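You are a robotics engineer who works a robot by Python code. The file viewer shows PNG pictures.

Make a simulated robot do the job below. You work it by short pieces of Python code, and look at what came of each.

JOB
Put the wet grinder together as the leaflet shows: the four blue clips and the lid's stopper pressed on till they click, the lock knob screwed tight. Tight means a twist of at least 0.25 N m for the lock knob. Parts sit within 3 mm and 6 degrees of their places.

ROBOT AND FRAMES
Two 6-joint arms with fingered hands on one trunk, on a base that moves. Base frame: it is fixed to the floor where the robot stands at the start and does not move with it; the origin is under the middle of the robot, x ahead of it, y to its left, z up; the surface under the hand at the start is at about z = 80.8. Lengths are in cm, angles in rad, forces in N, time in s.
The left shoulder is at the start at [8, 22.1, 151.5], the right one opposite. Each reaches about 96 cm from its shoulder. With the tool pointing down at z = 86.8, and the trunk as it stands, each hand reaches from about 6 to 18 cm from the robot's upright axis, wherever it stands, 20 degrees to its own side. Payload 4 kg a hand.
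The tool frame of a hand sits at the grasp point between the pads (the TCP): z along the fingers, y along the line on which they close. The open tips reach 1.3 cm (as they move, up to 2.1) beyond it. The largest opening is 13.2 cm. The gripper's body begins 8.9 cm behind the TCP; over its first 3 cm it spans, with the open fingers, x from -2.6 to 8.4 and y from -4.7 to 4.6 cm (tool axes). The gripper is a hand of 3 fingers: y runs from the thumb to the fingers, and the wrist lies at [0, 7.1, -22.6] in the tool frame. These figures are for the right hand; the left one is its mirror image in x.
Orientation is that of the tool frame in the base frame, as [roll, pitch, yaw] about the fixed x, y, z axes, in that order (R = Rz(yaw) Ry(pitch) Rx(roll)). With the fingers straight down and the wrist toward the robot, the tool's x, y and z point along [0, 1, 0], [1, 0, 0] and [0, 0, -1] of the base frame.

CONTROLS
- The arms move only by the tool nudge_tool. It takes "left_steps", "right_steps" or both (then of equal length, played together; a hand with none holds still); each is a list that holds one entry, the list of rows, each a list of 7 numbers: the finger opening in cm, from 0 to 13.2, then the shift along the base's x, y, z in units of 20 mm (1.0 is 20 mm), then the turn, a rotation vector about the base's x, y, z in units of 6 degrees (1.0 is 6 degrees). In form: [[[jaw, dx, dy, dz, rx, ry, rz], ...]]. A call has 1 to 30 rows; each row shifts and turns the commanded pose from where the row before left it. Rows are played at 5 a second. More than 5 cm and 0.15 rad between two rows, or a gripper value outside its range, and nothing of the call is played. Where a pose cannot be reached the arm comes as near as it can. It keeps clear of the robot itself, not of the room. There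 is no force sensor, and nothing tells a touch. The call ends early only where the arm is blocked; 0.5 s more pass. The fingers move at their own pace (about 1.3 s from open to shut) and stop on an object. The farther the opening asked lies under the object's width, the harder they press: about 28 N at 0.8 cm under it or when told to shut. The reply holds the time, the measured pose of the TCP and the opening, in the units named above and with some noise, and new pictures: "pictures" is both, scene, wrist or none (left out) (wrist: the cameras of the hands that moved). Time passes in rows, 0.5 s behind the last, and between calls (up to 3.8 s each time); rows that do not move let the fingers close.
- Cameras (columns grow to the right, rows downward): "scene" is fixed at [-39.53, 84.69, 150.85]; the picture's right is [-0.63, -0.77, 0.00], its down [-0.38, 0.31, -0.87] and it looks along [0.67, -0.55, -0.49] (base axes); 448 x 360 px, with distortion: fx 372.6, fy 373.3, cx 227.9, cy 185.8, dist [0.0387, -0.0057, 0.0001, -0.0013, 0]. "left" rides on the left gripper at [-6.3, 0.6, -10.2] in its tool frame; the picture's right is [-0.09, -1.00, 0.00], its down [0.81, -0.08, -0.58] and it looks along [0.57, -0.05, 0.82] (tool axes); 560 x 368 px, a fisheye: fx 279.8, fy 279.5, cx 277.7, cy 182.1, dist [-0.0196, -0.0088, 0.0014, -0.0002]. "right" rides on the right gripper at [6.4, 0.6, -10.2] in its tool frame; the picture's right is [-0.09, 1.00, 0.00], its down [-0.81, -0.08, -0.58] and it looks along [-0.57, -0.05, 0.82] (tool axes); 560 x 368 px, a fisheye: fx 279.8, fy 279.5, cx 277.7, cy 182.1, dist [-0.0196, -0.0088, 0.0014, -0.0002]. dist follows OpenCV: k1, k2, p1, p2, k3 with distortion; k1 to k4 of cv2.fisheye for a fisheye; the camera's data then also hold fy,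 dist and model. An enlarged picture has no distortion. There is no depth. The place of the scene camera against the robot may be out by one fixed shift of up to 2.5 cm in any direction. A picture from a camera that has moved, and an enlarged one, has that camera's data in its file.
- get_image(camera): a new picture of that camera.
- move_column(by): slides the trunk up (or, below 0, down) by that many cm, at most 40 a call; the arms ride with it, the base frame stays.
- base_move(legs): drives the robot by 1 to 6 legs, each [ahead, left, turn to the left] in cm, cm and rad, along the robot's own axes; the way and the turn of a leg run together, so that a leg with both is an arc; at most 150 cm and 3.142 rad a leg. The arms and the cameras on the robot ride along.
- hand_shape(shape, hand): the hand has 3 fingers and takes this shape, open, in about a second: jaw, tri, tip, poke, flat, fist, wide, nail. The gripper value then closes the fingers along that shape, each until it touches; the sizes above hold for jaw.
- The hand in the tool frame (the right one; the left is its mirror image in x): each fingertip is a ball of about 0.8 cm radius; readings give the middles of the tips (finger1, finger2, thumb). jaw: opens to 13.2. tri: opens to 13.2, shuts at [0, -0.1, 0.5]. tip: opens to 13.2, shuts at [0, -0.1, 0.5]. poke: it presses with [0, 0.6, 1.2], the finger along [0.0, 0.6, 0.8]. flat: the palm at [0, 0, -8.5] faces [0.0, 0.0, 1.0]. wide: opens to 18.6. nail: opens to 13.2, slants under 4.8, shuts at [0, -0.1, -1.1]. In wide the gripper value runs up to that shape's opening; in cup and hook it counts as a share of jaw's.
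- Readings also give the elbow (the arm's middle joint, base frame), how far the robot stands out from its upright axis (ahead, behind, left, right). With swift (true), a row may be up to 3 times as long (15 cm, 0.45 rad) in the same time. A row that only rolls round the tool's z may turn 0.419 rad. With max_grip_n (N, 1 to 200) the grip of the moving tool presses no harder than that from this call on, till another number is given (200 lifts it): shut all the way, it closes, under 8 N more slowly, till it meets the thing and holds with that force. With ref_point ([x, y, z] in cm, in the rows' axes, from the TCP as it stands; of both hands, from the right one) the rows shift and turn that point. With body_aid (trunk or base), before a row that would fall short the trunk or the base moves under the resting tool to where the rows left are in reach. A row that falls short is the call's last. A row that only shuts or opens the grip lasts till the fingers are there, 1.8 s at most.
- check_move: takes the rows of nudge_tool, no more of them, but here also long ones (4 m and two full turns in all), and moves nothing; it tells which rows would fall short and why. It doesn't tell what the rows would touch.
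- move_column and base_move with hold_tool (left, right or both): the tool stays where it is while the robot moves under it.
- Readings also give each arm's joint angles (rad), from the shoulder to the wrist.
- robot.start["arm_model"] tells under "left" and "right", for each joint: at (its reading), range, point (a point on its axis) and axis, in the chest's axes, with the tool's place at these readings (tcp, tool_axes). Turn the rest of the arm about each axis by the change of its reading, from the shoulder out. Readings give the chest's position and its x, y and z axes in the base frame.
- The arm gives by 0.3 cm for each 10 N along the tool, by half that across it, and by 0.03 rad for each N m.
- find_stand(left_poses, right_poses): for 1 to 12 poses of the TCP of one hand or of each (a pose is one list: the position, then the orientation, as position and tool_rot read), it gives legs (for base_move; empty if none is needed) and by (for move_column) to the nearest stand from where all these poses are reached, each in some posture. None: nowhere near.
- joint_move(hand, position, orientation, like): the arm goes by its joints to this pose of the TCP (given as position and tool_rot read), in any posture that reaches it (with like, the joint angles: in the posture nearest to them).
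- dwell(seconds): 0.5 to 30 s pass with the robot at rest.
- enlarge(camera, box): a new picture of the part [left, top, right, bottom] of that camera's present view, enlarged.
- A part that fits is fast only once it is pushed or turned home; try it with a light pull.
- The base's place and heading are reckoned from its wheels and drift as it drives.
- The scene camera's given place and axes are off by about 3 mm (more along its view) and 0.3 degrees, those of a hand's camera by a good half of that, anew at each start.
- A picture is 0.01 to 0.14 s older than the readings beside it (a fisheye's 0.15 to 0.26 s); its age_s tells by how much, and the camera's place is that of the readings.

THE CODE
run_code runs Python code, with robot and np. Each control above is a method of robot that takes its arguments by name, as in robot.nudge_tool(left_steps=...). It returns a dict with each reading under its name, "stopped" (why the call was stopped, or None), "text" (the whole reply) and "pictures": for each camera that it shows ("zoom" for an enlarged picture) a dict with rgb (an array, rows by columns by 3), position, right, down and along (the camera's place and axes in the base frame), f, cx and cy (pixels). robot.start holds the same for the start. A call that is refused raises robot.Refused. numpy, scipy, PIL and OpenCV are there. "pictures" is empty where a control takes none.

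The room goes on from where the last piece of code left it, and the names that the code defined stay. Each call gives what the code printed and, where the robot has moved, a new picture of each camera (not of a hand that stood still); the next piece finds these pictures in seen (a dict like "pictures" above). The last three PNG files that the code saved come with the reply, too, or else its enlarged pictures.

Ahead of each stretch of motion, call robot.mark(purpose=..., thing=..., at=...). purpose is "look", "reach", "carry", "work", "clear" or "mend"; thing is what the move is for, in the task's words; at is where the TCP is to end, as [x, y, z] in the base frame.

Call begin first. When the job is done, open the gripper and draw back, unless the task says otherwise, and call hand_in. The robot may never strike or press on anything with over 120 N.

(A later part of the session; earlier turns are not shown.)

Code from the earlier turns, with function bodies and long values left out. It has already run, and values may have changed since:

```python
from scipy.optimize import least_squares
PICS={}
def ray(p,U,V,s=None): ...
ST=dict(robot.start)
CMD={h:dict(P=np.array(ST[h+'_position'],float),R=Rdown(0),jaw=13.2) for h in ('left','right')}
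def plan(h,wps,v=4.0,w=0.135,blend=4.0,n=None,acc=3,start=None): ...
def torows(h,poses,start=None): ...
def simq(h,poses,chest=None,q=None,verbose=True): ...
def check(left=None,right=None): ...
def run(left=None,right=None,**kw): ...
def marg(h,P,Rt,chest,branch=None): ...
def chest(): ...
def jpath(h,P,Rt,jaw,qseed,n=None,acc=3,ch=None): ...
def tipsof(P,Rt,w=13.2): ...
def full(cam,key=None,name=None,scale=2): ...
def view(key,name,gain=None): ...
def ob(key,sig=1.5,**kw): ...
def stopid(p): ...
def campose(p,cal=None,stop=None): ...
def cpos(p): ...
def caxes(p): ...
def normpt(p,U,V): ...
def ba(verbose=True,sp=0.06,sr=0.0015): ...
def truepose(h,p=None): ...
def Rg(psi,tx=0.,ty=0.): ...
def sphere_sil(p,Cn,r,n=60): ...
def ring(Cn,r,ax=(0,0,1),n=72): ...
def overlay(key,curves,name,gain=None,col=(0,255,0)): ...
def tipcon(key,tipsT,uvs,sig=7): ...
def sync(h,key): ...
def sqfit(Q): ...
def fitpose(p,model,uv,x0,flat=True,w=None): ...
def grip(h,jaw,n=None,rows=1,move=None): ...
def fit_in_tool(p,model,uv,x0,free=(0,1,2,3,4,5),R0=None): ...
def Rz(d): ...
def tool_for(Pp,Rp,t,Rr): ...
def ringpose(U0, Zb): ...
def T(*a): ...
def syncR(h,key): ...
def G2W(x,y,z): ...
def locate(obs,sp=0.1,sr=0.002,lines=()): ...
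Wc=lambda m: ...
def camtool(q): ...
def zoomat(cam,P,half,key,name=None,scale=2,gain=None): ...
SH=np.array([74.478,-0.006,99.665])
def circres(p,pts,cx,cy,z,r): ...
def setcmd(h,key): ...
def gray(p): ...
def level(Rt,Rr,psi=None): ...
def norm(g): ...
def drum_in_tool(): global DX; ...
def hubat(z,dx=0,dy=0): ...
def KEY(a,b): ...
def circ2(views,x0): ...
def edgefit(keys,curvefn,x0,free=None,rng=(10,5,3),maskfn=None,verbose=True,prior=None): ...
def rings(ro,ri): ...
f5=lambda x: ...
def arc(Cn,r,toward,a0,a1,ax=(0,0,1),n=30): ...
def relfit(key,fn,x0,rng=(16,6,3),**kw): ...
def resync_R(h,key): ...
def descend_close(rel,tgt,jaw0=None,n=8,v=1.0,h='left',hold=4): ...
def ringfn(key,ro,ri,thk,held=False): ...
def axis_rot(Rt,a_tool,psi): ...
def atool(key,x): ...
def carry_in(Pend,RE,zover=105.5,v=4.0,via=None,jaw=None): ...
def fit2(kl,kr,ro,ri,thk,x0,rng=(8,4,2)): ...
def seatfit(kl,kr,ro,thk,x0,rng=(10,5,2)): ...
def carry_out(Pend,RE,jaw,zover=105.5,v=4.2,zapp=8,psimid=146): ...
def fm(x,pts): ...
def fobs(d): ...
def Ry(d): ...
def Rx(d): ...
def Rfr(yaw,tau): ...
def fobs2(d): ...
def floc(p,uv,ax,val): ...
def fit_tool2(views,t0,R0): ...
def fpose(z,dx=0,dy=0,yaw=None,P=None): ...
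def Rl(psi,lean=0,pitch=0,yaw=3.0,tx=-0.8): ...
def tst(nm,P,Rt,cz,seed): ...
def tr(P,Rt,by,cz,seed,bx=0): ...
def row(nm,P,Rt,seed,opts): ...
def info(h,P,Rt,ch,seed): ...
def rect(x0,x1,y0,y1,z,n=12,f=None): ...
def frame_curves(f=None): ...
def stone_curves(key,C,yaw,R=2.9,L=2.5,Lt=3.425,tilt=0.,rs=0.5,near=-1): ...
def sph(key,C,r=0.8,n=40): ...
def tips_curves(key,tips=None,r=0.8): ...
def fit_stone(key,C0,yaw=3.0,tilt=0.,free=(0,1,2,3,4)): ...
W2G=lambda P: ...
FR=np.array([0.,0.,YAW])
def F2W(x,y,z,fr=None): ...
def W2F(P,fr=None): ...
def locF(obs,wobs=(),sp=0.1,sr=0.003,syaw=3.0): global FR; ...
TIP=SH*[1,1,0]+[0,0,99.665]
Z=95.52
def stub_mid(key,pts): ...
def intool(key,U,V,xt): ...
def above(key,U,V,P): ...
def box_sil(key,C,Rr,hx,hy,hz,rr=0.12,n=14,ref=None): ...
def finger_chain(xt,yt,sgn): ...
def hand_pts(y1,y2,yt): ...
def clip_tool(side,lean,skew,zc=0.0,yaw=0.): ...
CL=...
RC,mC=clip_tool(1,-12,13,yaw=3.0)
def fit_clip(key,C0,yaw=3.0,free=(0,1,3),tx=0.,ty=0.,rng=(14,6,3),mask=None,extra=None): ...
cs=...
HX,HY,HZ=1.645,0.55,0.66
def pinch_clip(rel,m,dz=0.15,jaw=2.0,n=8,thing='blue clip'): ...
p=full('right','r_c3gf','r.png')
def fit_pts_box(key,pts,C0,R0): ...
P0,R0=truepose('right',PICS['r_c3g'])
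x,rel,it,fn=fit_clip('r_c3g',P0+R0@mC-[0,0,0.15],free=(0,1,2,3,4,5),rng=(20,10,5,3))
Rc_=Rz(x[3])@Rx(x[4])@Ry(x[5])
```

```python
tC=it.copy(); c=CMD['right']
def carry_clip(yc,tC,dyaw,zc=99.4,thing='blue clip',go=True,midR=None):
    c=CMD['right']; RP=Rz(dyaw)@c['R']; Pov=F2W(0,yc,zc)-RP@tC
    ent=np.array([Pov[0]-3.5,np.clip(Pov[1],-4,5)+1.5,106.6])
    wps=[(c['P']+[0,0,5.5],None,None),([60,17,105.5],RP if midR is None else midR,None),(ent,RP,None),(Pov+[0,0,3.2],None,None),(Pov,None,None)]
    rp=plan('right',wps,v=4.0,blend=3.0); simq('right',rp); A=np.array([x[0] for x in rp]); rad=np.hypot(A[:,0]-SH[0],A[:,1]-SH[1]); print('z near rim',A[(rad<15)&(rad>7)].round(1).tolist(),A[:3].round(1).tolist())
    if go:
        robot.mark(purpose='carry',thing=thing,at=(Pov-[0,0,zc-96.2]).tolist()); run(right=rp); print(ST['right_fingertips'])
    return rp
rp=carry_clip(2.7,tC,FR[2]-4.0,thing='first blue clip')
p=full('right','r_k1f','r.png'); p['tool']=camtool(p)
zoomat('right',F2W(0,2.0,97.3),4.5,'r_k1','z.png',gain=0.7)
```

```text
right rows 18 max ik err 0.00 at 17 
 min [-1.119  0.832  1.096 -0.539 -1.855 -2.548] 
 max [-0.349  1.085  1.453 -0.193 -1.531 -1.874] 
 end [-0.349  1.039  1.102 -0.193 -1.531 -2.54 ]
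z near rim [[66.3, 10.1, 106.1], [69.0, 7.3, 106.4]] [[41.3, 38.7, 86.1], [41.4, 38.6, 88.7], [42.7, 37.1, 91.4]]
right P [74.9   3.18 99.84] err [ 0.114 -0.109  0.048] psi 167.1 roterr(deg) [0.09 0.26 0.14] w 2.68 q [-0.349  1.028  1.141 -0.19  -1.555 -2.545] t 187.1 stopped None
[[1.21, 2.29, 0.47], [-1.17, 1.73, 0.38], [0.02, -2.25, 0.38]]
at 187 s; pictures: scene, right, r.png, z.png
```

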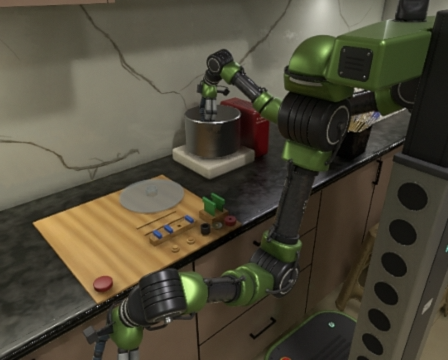

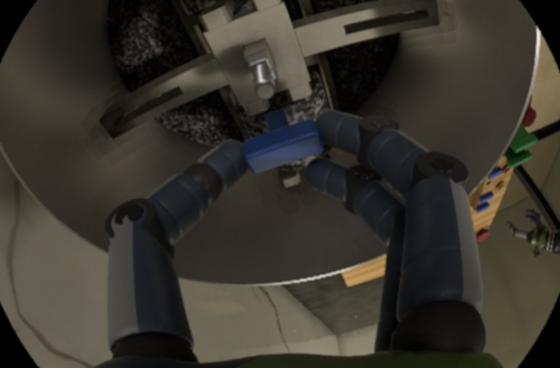

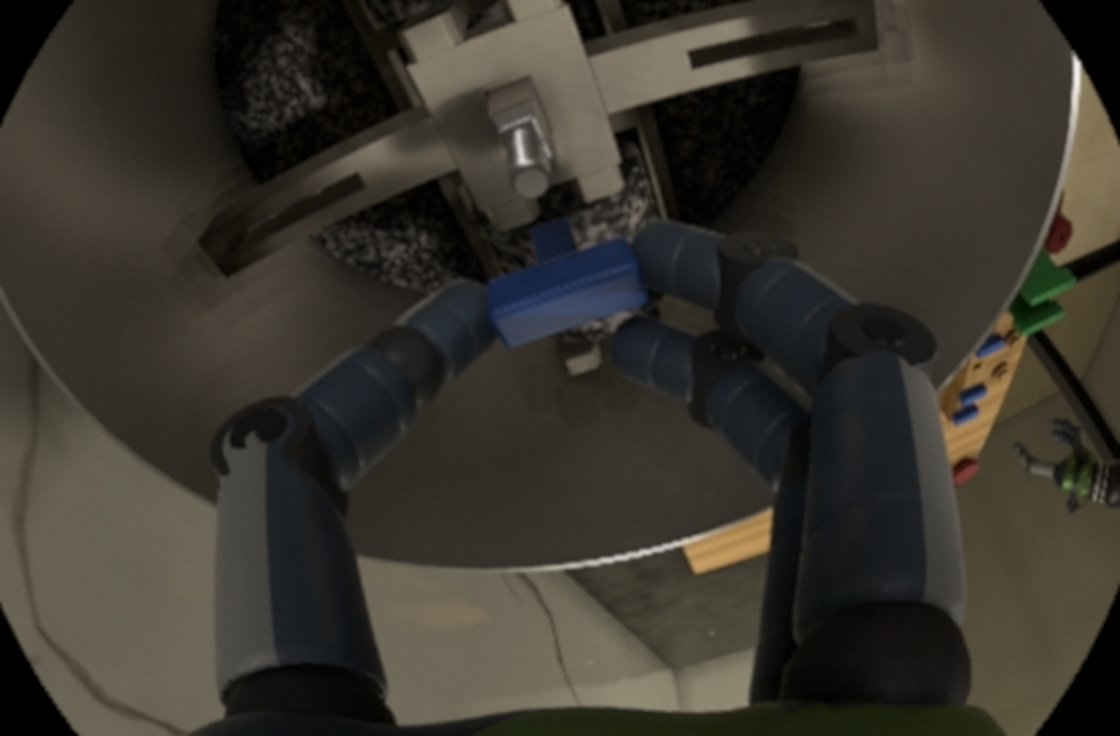

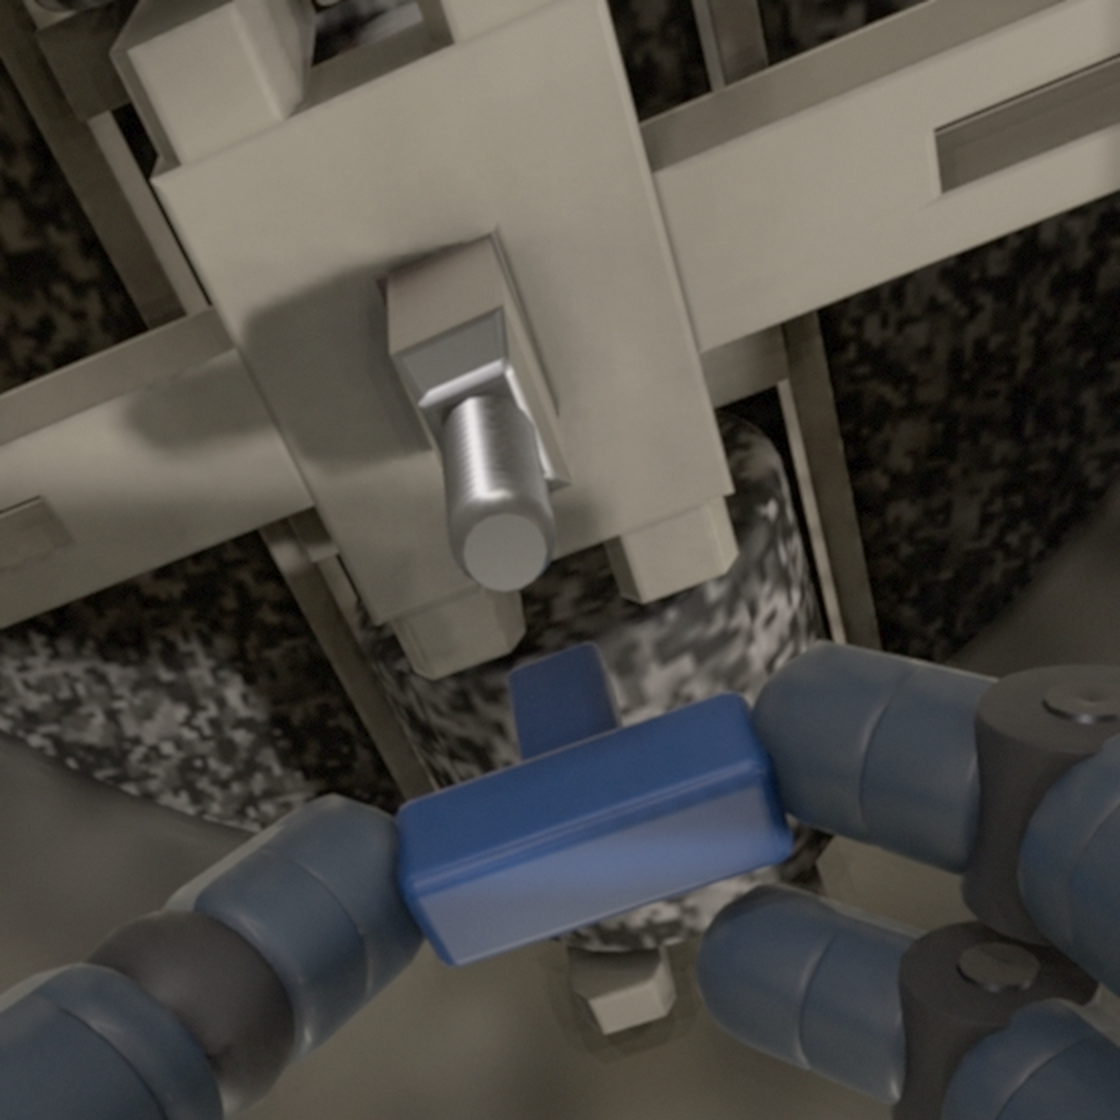

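```python
k='r_k1'
obs=[(k,(2.03,-2.26,Z),152,181),(k,(2.03,2.26,Z),378,624),(k,(-2.03,2.26,Z),733,492),(k,(2.03,-0.8,Z),237,345),(k,(2.03,0.8,Z),314,504),(k,(-2.03,-0.8,Z),652,173),(k,(-2.03,0.8,Z),700,354),(k,(-4.44,-0.27,Z),934,130),(k,(-4.44,0.27,Z),942,194),(k,(4.44,-0.27,Z),41,496),(k,(-0.77,3.12,Z),642,603),(k,(-1.72,3.12,Z),728,571)]
locF(obs,[(k,TIP,506,552)])
P0,R0=truepose('right',PICS[k]); print(P0)
def cw(x): return Rz(x[3])@Rx(x[4])@Ry(x[5])
for hx in (1.645,1.675):
    HX=hx; HY=0.55*hx/1.645; HZ=0.66*hx/1.645
    x,rel,it,fn=fit_clip(k,P0+R0@tC,yaw=FR[2],free=(0,1,2,3,4,5),rng=(14,8,4,3)); print('clip in F',W2F(x[:3]))
    for ty in (0.3,0.4):
        out=[]
        for U,V in [(508,672),(597,642),(522,757),(619,727)]:
            o,d=ray(PICS[k],U,V); o=cw(x).T@(o-x[:3]); d=cw(x).T@d; out.append((o+d*(-ty-o[1])/d[1]).round(2))
        print(ty,out)
zoomat('right',x[:3]-[0,0,0.8],2.3,'r_k1b',None)
overlay('r_k1b',fn(x)+frame_curves(F2W),'z.png',gain=0.6); view('r_k1b','y.png',0.55)
```

```text
stop [0.07 0.   0.18] [-0.05  0.05 -0.02] frame [0.047 0.063 0.636] res [-0.01 -0.   -0.03  0.    0.03 -0.02 -0.01  0.03  0.   -0.    0.02  0.01  0.   -0.02 -0.   -0.01 -0.    0.01  0.01 -0.03  0.02 -0.01 -0.01  0.01 -0.01  0.02]
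[75.033  3.293 99.871]
edgefit [74.764  3.015 99.194 -0.991 -1.067 -1.588  1.645  0.55   0.66 ] inl 0.77 n 56
rel [-0.269 -0.278 -0.676] in tool [0.459 0.141 0.613]
clip in F [ 0.272  2.955 99.194]
0.3 [array([ 0.39, -0.3 , -2.43]), array([-0.57, -0.3 , -2.41]), array([ 0.4 , -0.3 , -0.97]), array([-0.55, -0.3 , -0.93])]
0.4 [array([ 0.37, -0.4 , -2.27]), array([-0.57, -0.4 , -2.25]), array([ 0.39, -0.4 , -0.83]), array([-0.56, -0.4 , -0.79])]
edgefit [74.79   3.16  99.012 -0.806 -0.43  -1.375  1.675  0.56   0.672] inl 0.77 n 56
rel [-0.243 -0.133 -0.859] in tool [0.351 0.133 0.821]
clip in F [ 0.299  3.099 99.012]
0.3 [array([ 0.41, -0.3 , -2.52]), array([-0.57, -0.3 , -2.5 ]), array([ 0.42, -0.3 , -1.01]), array([-0.56, -0.3 , -0.96])]
0.4 [array([ 0.39, -0.4 , -2.36]), array([-0.57, -0.4 , -2.34]), array([ 0.4 , -0.4 , -0.87]), array([-0.57, -0.4 , -0.82])]
at 187 s; pictures: z.png, y.png
```

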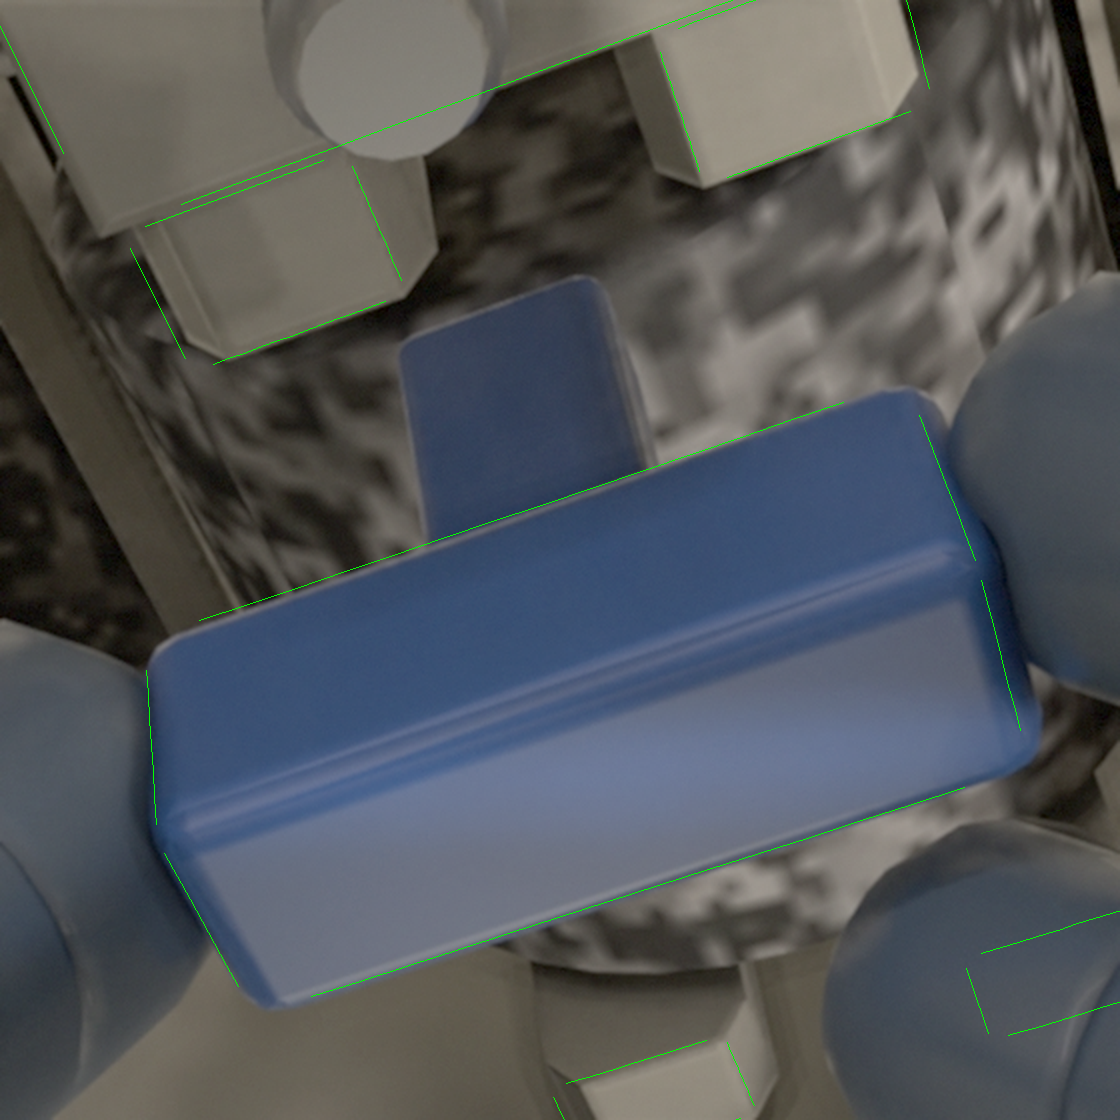

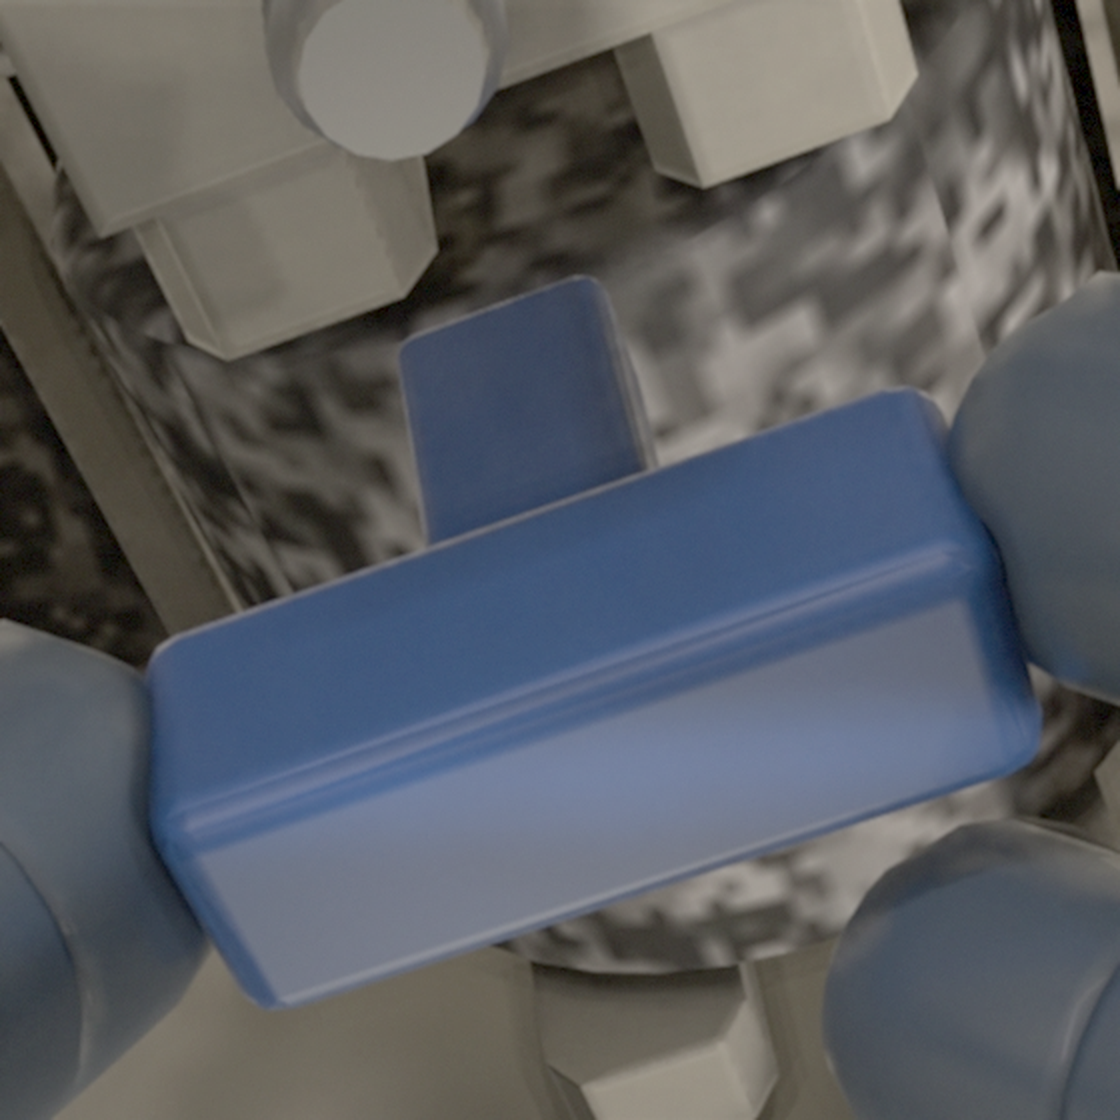

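```python
def sdf_box(p,h,rr):
    q=np.abs(p)-(np.array(h)-rr); return np.linalg.norm(np.maximum(q,0),axis=-1)+np.minimum(q.max(-1),0)-rr
def raygap(key,U,V,C,Rr,h,rr=0.12):
    o,d=ray(PICS[key],U,V); o=Rr.T@(o-C); d=Rr.T@d; t0=-o@d; ts=t0+np.linspace(-2.5,2.5,501)
    return sdf_box(o+ts[:,None]*d,h,rr).min()
# scale: clips 4 and 2 in the grip picture, spacing 7.6
pts4=[(130,305),(560,155),(20,190),(55,262),(660,60),(647,10),(20,25)]
pts2=[(510,886),(660,848),(476,930),(481,985),(500,1030),(512,1058),(580,1070),(860,988)]
pts3=[(350,553),(700,428),(420,775),(790,645),(308,600),(311,670),(345,735),(365,768),(778,435),(832,595)]
def f(x):
    C=x[:3]; Rr=Rz(x[3]); h=x[4:7]
    r=[raygap('r_c3g',U,V,C-Rr@[0,3.8,0],Rr,h) for U,V in pts4[:-1]]+[raygap('r_c3g',U,V,C+Rr@[0,3.8,0],Rr,h) for U,V in pts2]
    R3=Rz(x[10])@Rx(x[11])@Ry(x[12])
    r+=[raygap('r_c3g',U,V,x[7:10],R3,h) for U,V in pts3]
    return np.r_[np.array(r)/0.015,(h[1]-0.56)/0.02,x[11]/3,x[12]/3,(x[9]-C[2]-0.03)/0.05]
s=least_squares(f,np.r_[41.35,38.3,84.15,3,1.67,0.56,0.67,41.25,38.35,84.2,3,0,0],diff_step=None,x_scale=[.1,.1,.1,1,.1,.1,.1,.1,.1,.1,1,1,1]); print(s.x.round(3),(s.fun*0.015).round(3))
P0,R0=truepose('right',PICS['r_c3g']); print('in tool',R0.T@(s.x[7:10]-P0))
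hh=s.x[4:7].copy()
ptsH=[(240,611),(850,402),(320,997),(990,781),(149,680),(150,800),(200,925),(235,985),(945,420),(1034,680)]
ptsT=[(403,380),(425,535),(430,328),(560,282),(612,310),(655,462)]
P0,R0=truepose('right',PICS['r_k1b'])
def f(x):
    Rr=cw(x); r=[raygap('r_k1b',U,V,x[:3],Rr,hh) for U,V in ptsH]
    r+=[raygap('r_k1b',U,V,x[:3]-Rr@[0,0,hh[2]+x[8]],Rr,[x[6],x[7],x[8]],0.06) for U,V in ptsT]
    return np.r_[np.array(r)/0.012,(x[7]-0.36)/0.03,x[4]/5]
s=least_squares(f,np.r_[P0+R0@tC,0,0,0,0.48,0.36,0.85],x_scale=[.1,.1,.1,1,1,1,.1,.1,.1]); x=s.x; print(x.round(3),(s.fun*0.012).round(3)); print('in tool',R0.T@(x[:3]-P0),'F',W2F(x[:3]),'tongue tip',W2F(x[:3]-cw(x)@[0,0,hh[2]+2*x[8]]))
```

```text
[41.366 38.367 84.174  2.939  1.672  0.575  0.621 41.244 38.355 84.229  3.777  0.957 -1.849] [-0.012  0.013 -0.015  0.013 -0.005 -0.001  0.025 -0.024  0.003  0.006 -0.021  0.007  0.021 -0.017  0.007 -0.01   0.01  -0.008  0.003  0.007  0.002 -0.004
  0.003  0.003  0.012  0.005 -0.009  0.008]
in tool [0.506 0.164 0.512]
[74.706  2.921 99.331 -0.218  2.658 -0.983  0.482  0.354  1.019] [ 0.003  0.001 -0.002 -0.001 -0.011 -0.006  0.012  0.003 -0.008  0.008  0.     0.001 -0.    -0.     0.006 -0.007 -0.002  0.006]
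in tool [0.536 0.188 0.462] F [ 0.213  2.861 99.331] tongue tip [ 0.26   2.984 96.675]
at 187 s; pictures: none, as the robot has not moved
```

```python
CH=hh.copy(); TG=np.array([0.482,0.354,1.0])
c=CMD['right']; g=W2F(x[:3]); d=Rz(FR[2])@np.array([-0.235,2.74-2.87,0]); d[2]=96.14-99.32-0.3; print(d)
Rn=Rz(0.7)@c['R']; d=d+c['R']@tC-Rn@tC
wps=[(c['P']+[d[0],d[1],-0.7],Rn,None),(c['P']+d,None,None)]
rp=plan('right',wps,v=0.5,blend=0.3,acc=2)
robot.mark(purpose='work',thing='first blue clip',at=(c['P']+d).tolist())
r=run(right=rp); print(ST['right_fingertips'])
zoomat('right',F2W(0,2.0,96.3),4.5,'r_k1p','z.png',gain=0.7)
zoomat('right',F2W(0,2.7,96),2.5,'r_k1pb','y.png',gain=0.6)
print(PICS['r_k1p']['tool'][0])
```

```text
[-0.234 -0.133 -3.48 ]
right P [74.56  3.1  96.8 ] err [ 0.014 -0.06   0.488] psi 167.5 roterr(deg) [-0.02 -0.17 -0.07] w 2.8 q [-0.349  0.974  1.154 -0.187 -1.51  -2.545] t 189.4 stopped None
[[1.21, 2.29, 0.47], [-1.2, 1.51, 0.4], [-0.05, -2.21, 0.26]]
[74.709  3.115 96.679]
at 189 s; pictures: scene, right, z.png, y.png
```

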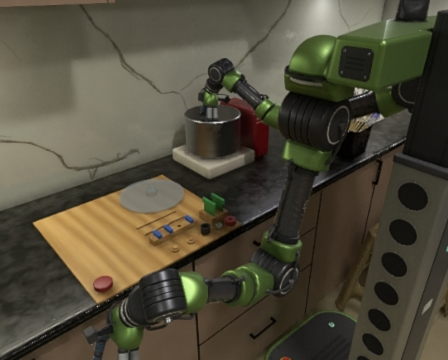

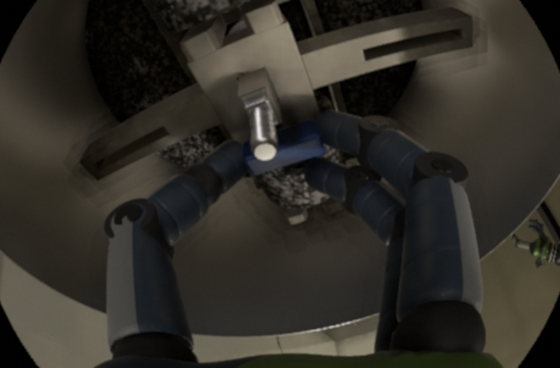

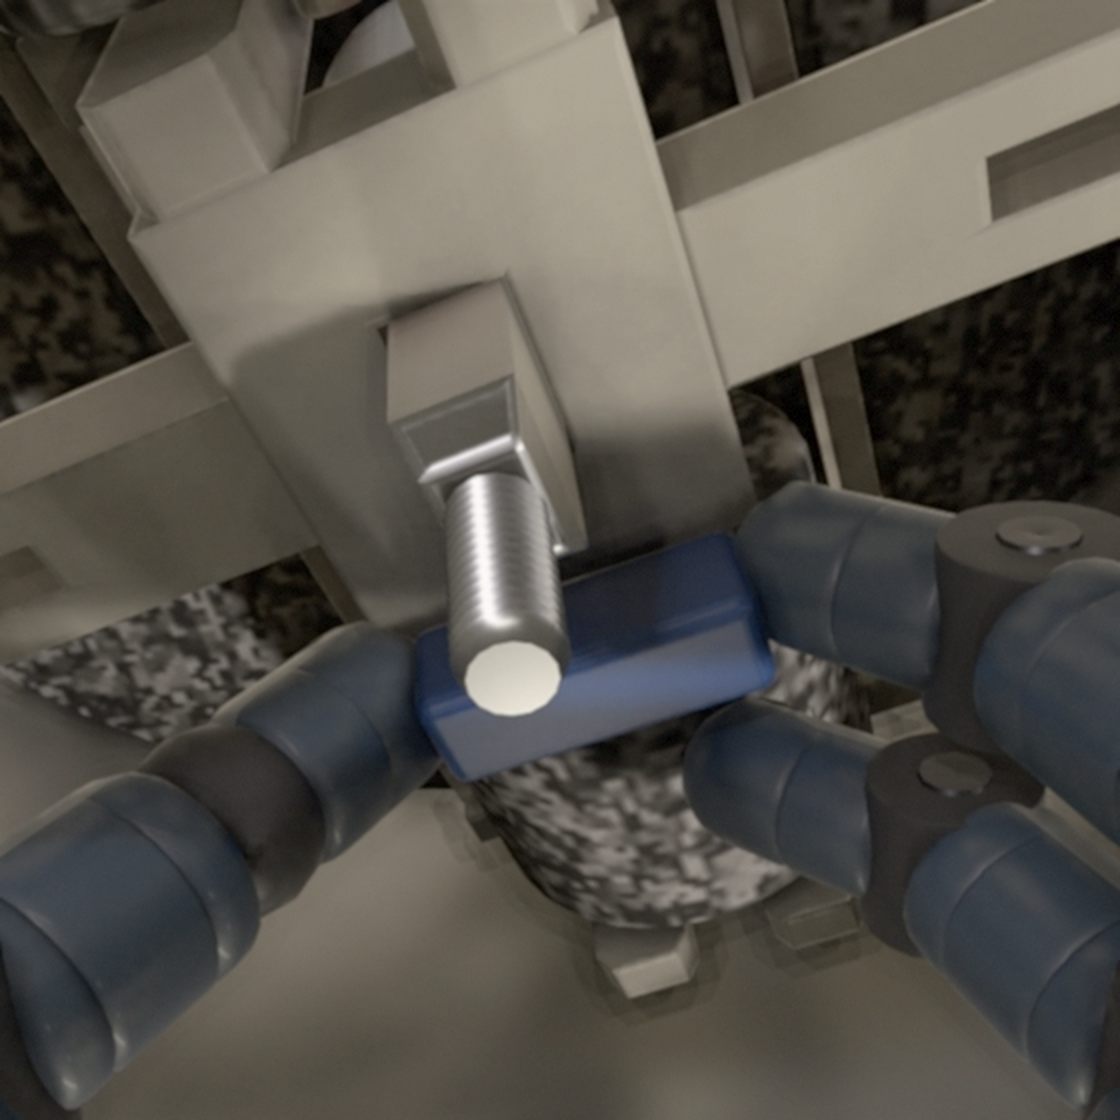

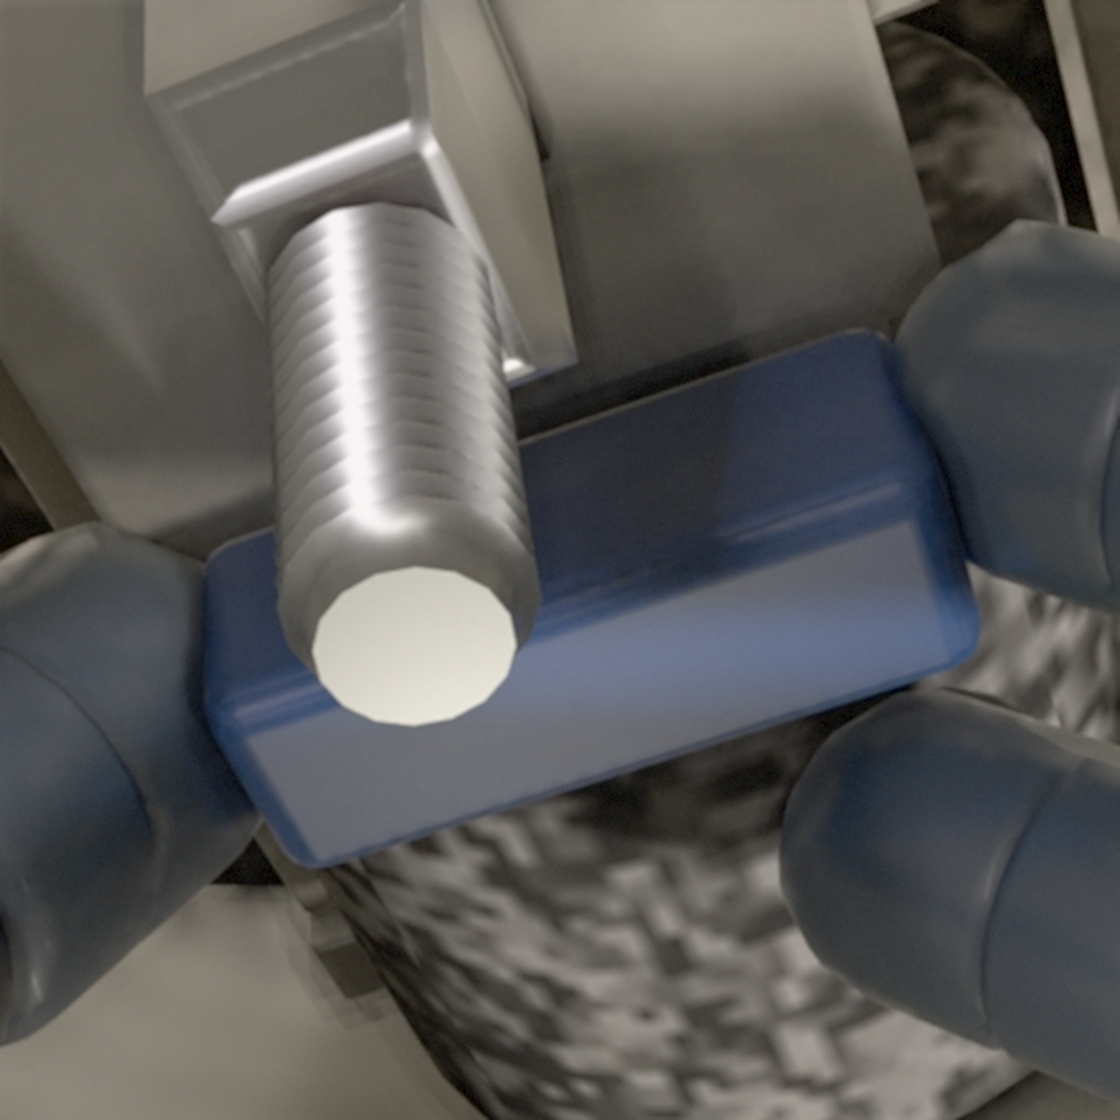

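```python
k='r_k1p'
obs=[(k,(2.03,-2.26,Z),131,240),(k,(-2.03,-2.26,Z),613,12),(k,(2.03,-0.8,Z),228,397),(k,(2.03,0.8,Z),317,544),(k,(-2.03,-0.8,Z),678,211),(k,(-2.03,0.8,Z),727,387),(k,(-4.44,-0.27,Z),986,158),(k,(-4.44,0.27,Z),992,222),(k,(4.44,-0.27,Z),29,546),(k,(1.72,9.49,Z),629,998),(k,(0.77,9.49,Z),688,981)]
locF(obs,[(k,TIP,512,678)])
def fit_clip_pts(key,ptsH,ptsT=(),C0=None,yaw=None,stx=4.):
    P0,R0=truepose('right',PICS[key]); C0=P0+R0@tC if C0 is None else C0
    def f(x):
        Rr=cw(x); r=[raygap(key,U,V,x[:3],Rr,CH) for U,V in ptsH]
        r+=[raygap(key,U,V,x[:3]-Rr@[0,0,CH[2]+TG[2]],Rr,TG,0.06) for U,V in ptsT]
        return np.r_[np.array(r)/0.012,x[4]/stx,x[5]/4]
    s=least_squares(f,np.r_[C0,FR[2] if yaw is None else yaw,0,0],x_scale=[.1,.1,.1,1,1,1]); x=s.x
    print('res',(s.fun[:-2]*0.012).round(2)); print('TCP',P0.round(2),'in tool',(R0.T@(x[:3]-P0)).round(2),'F',W2F(x[:3]).round(2),'yaw,tx,ty',x[3:].round(1),'tongue tip',W2F(x[:3]-cw(x)@[0,0,CH[2]+2*TG[2]]).round(2)); return x
x=fit_clip_pts('r_k1pb',[(240,540),(560,432),(830,337),(370,852),(930,677),(205,580),(205,690),(262,818),(290,855),(895,360),(975,600)])
P0,R0=truepose('right',PICS[k]); print([W2F(P0+R0@t).round(2) for t in PICS[k]['tips']])
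```

```text
stop [ 0.01 -0.04 -0.04] [ 0.42  0.05 -0.01] frame [0.037 0.128 2.307] res [-0.02 -0.03  0.04  0.02  0.01  0.    0.02 -0.02 -0.02  0.01 -0.01 -0.02 -0.04 -0.01 -0.03 -0.    0.02 -0.04 -0.01  0.04  0.04  0.02  0.    0.04]
res [-0.   -0.01  0.   -0.01  0.   -0.    0.    0.01 -0.01 -0.01  0.01]
TCP [74.71  3.14 96.7 ] in tool [0.52 0.19 0.32] F [-0.02  2.63 96.29] yaw,tx,ty [1.3 1.  0.3] tongue tip [-0.03  2.68 93.67]
[array([-2.22,  2.55, 96.18]), array([-0.83,  4.61, 96.67]), array([ 2.46,  2.55, 96.27])]
at 189 s; pictures: none, as the robot has not moved
```

```python
c=CMD['right']; P=c['P'].copy(); Rt=c['R']
rp=[(P,Rt,1.8)]*2+[(P-[0,0,dz],Rt,1.8) for dz in (0.2,0.4,0.6,0.6)]
robot.mark(purpose='work',thing='first blue clip',at=(P-[0,0,0.6]).tolist())
r=run(right=rp,max_grip_n=22); print(ST['right_fingertips'])
zoomat('right',F2W(0,2.0,96.3),4.5,'r_k1q','z.png',gain=0.7)
zoomat('right',F2W(0,2.7,96),2.5,'r_k1qb','y.png',gain=0.6)
print(PICS['r_k1q']['tool'][0])
```

```text
right P [74.78  3.06 96.7 ] err [ 0.234 -0.1    0.988] psi 167.6 roterr(deg) [ 0.16 -0.16 -0.06] w 2.57 q [-0.346  0.974  1.148 -0.185 -1.501 -2.546] t 190.9 stopped None
[[1.17, 2.42, 0.43], [-1.16, 0.36, -0.16], [0.01, -1.89, 0.16]]
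[74.784  3.155 96.591]
at 191 s; pictures: scene, z.png, y.png
```

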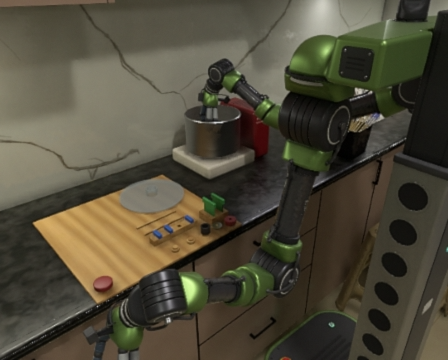

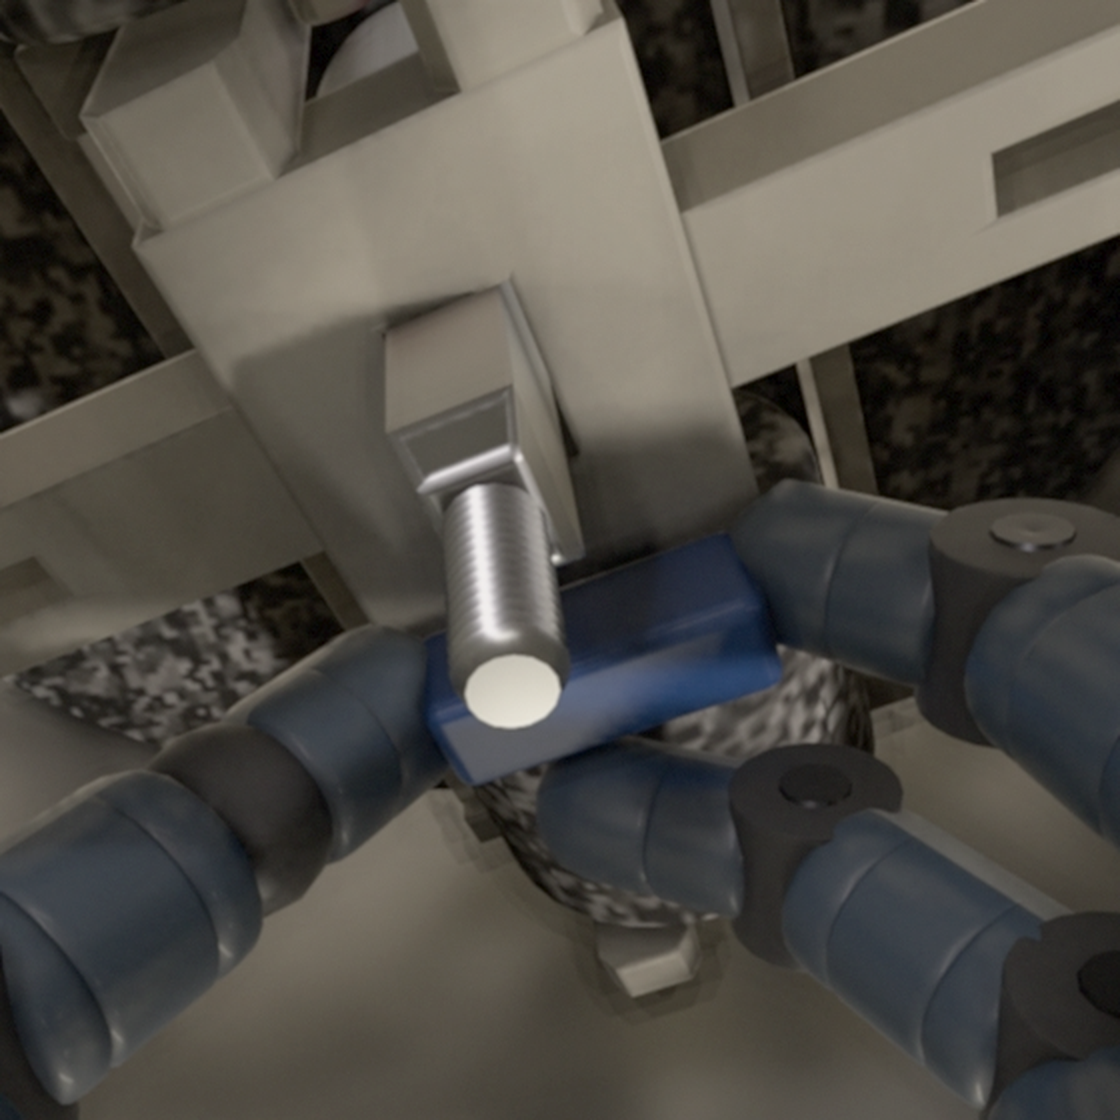

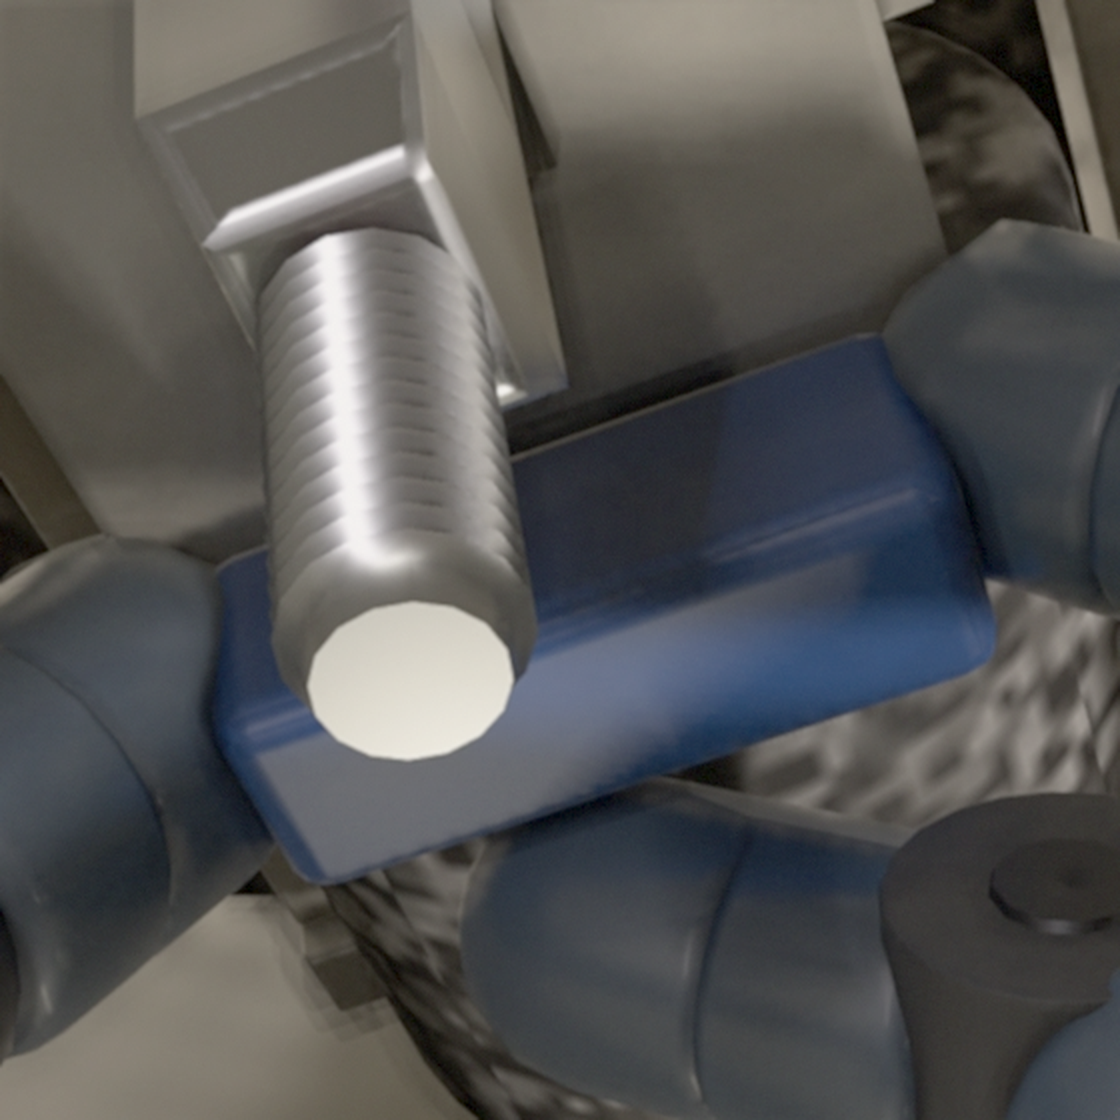

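```python
k='r_k1q'
obs=[(k,(2.03,-2.26,Z),134,249),(k,(-2.03,-2.26,Z),619,16),(k,(2.03,-0.8,Z),232,407),(k,(2.03,0.8,Z),321,551),(k,(-2.03,-0.8,Z),683,214),(k,(-2.03,0.8,Z),732,388),(k,(-4.44,-0.27,Z),992,154),(k,(-4.44,0.27,Z),998,219),(k,(4.44,-0.27,Z),34,557),(k,(1.72,9.49,Z),634,997),(k,(0.77,9.49,Z),690,979)]
locF(obs,[(k,TIP,512,691)])
x=fit_clip_pts('r_k1qb',[(250,553),(560,442),(830,343),(380,868),(940,683),(214,720),(272,840),(295,868),(988,595)])
c=CMD['right']; P=c['P'].copy(); Rt=c['R']
rp=[(P+[0,0,dz],Rt,2.3) for dz in (0.45,0.9,0.95,0.95,1.15,1.35,1.55)]
robot.mark(purpose='work',thing='first blue clip',at=(P+[0,0,1.55]).tolist())
r=run(right=rp,max_grip_n=3); print(ST['right_fingertips'])
zoomat('right',F2W(0,2.0,96.3),4.5,'r_k1r','z.png',gain=0.7)
zoomat('right',F2W(0,2.7,96),2.5,'r_k1rb','y.png',gain=0.6)
print(PICS['r_k1r']['tool'][0])
```

```text
stop [ 0.05 -0.09 -0.14] [ 0.46  0.07 -0.02] frame [-0.02   0.137  3.116] res [-0.02 -0.02  0.02  0.01  0.01 -0.01  0.02 -0.03 -0.03  0.   -0.02 -0.01 -0.03  0.   -0.03  0.01  0.03 -0.05 -0.03  0.03  0.06  0.03  0.01  0.04]
res [-0.   -0.01  0.   -0.01 -0.   -0.    0.02 -0.01  0.  ]
TCP [74.83  3.13 96.52] in tool [0.55 0.42 0.15] F [-0.03  2.61 96.3 ] yaw,tx,ty [ 1.8  1.7 -0.8] tongue tip [ 0.    2.68 93.68]
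right P [74.5   3.06 97.06] err [-0.046 -0.1   -0.202] psi 167.6 roterr(deg) [-0.16  0.21  0.05] w 2.59 q [-0.347  0.974  1.166 -0.185 -1.524 -2.55 ] t 192.6 stopped None
[[1.24, 2.31, 0.58], [-1.23, 1.75, 0.44], [0.06, -2.26, 0.46]]
[74.531  3.027 96.993]
at 193 s; pictures: scene, right, z.png, y.png
```

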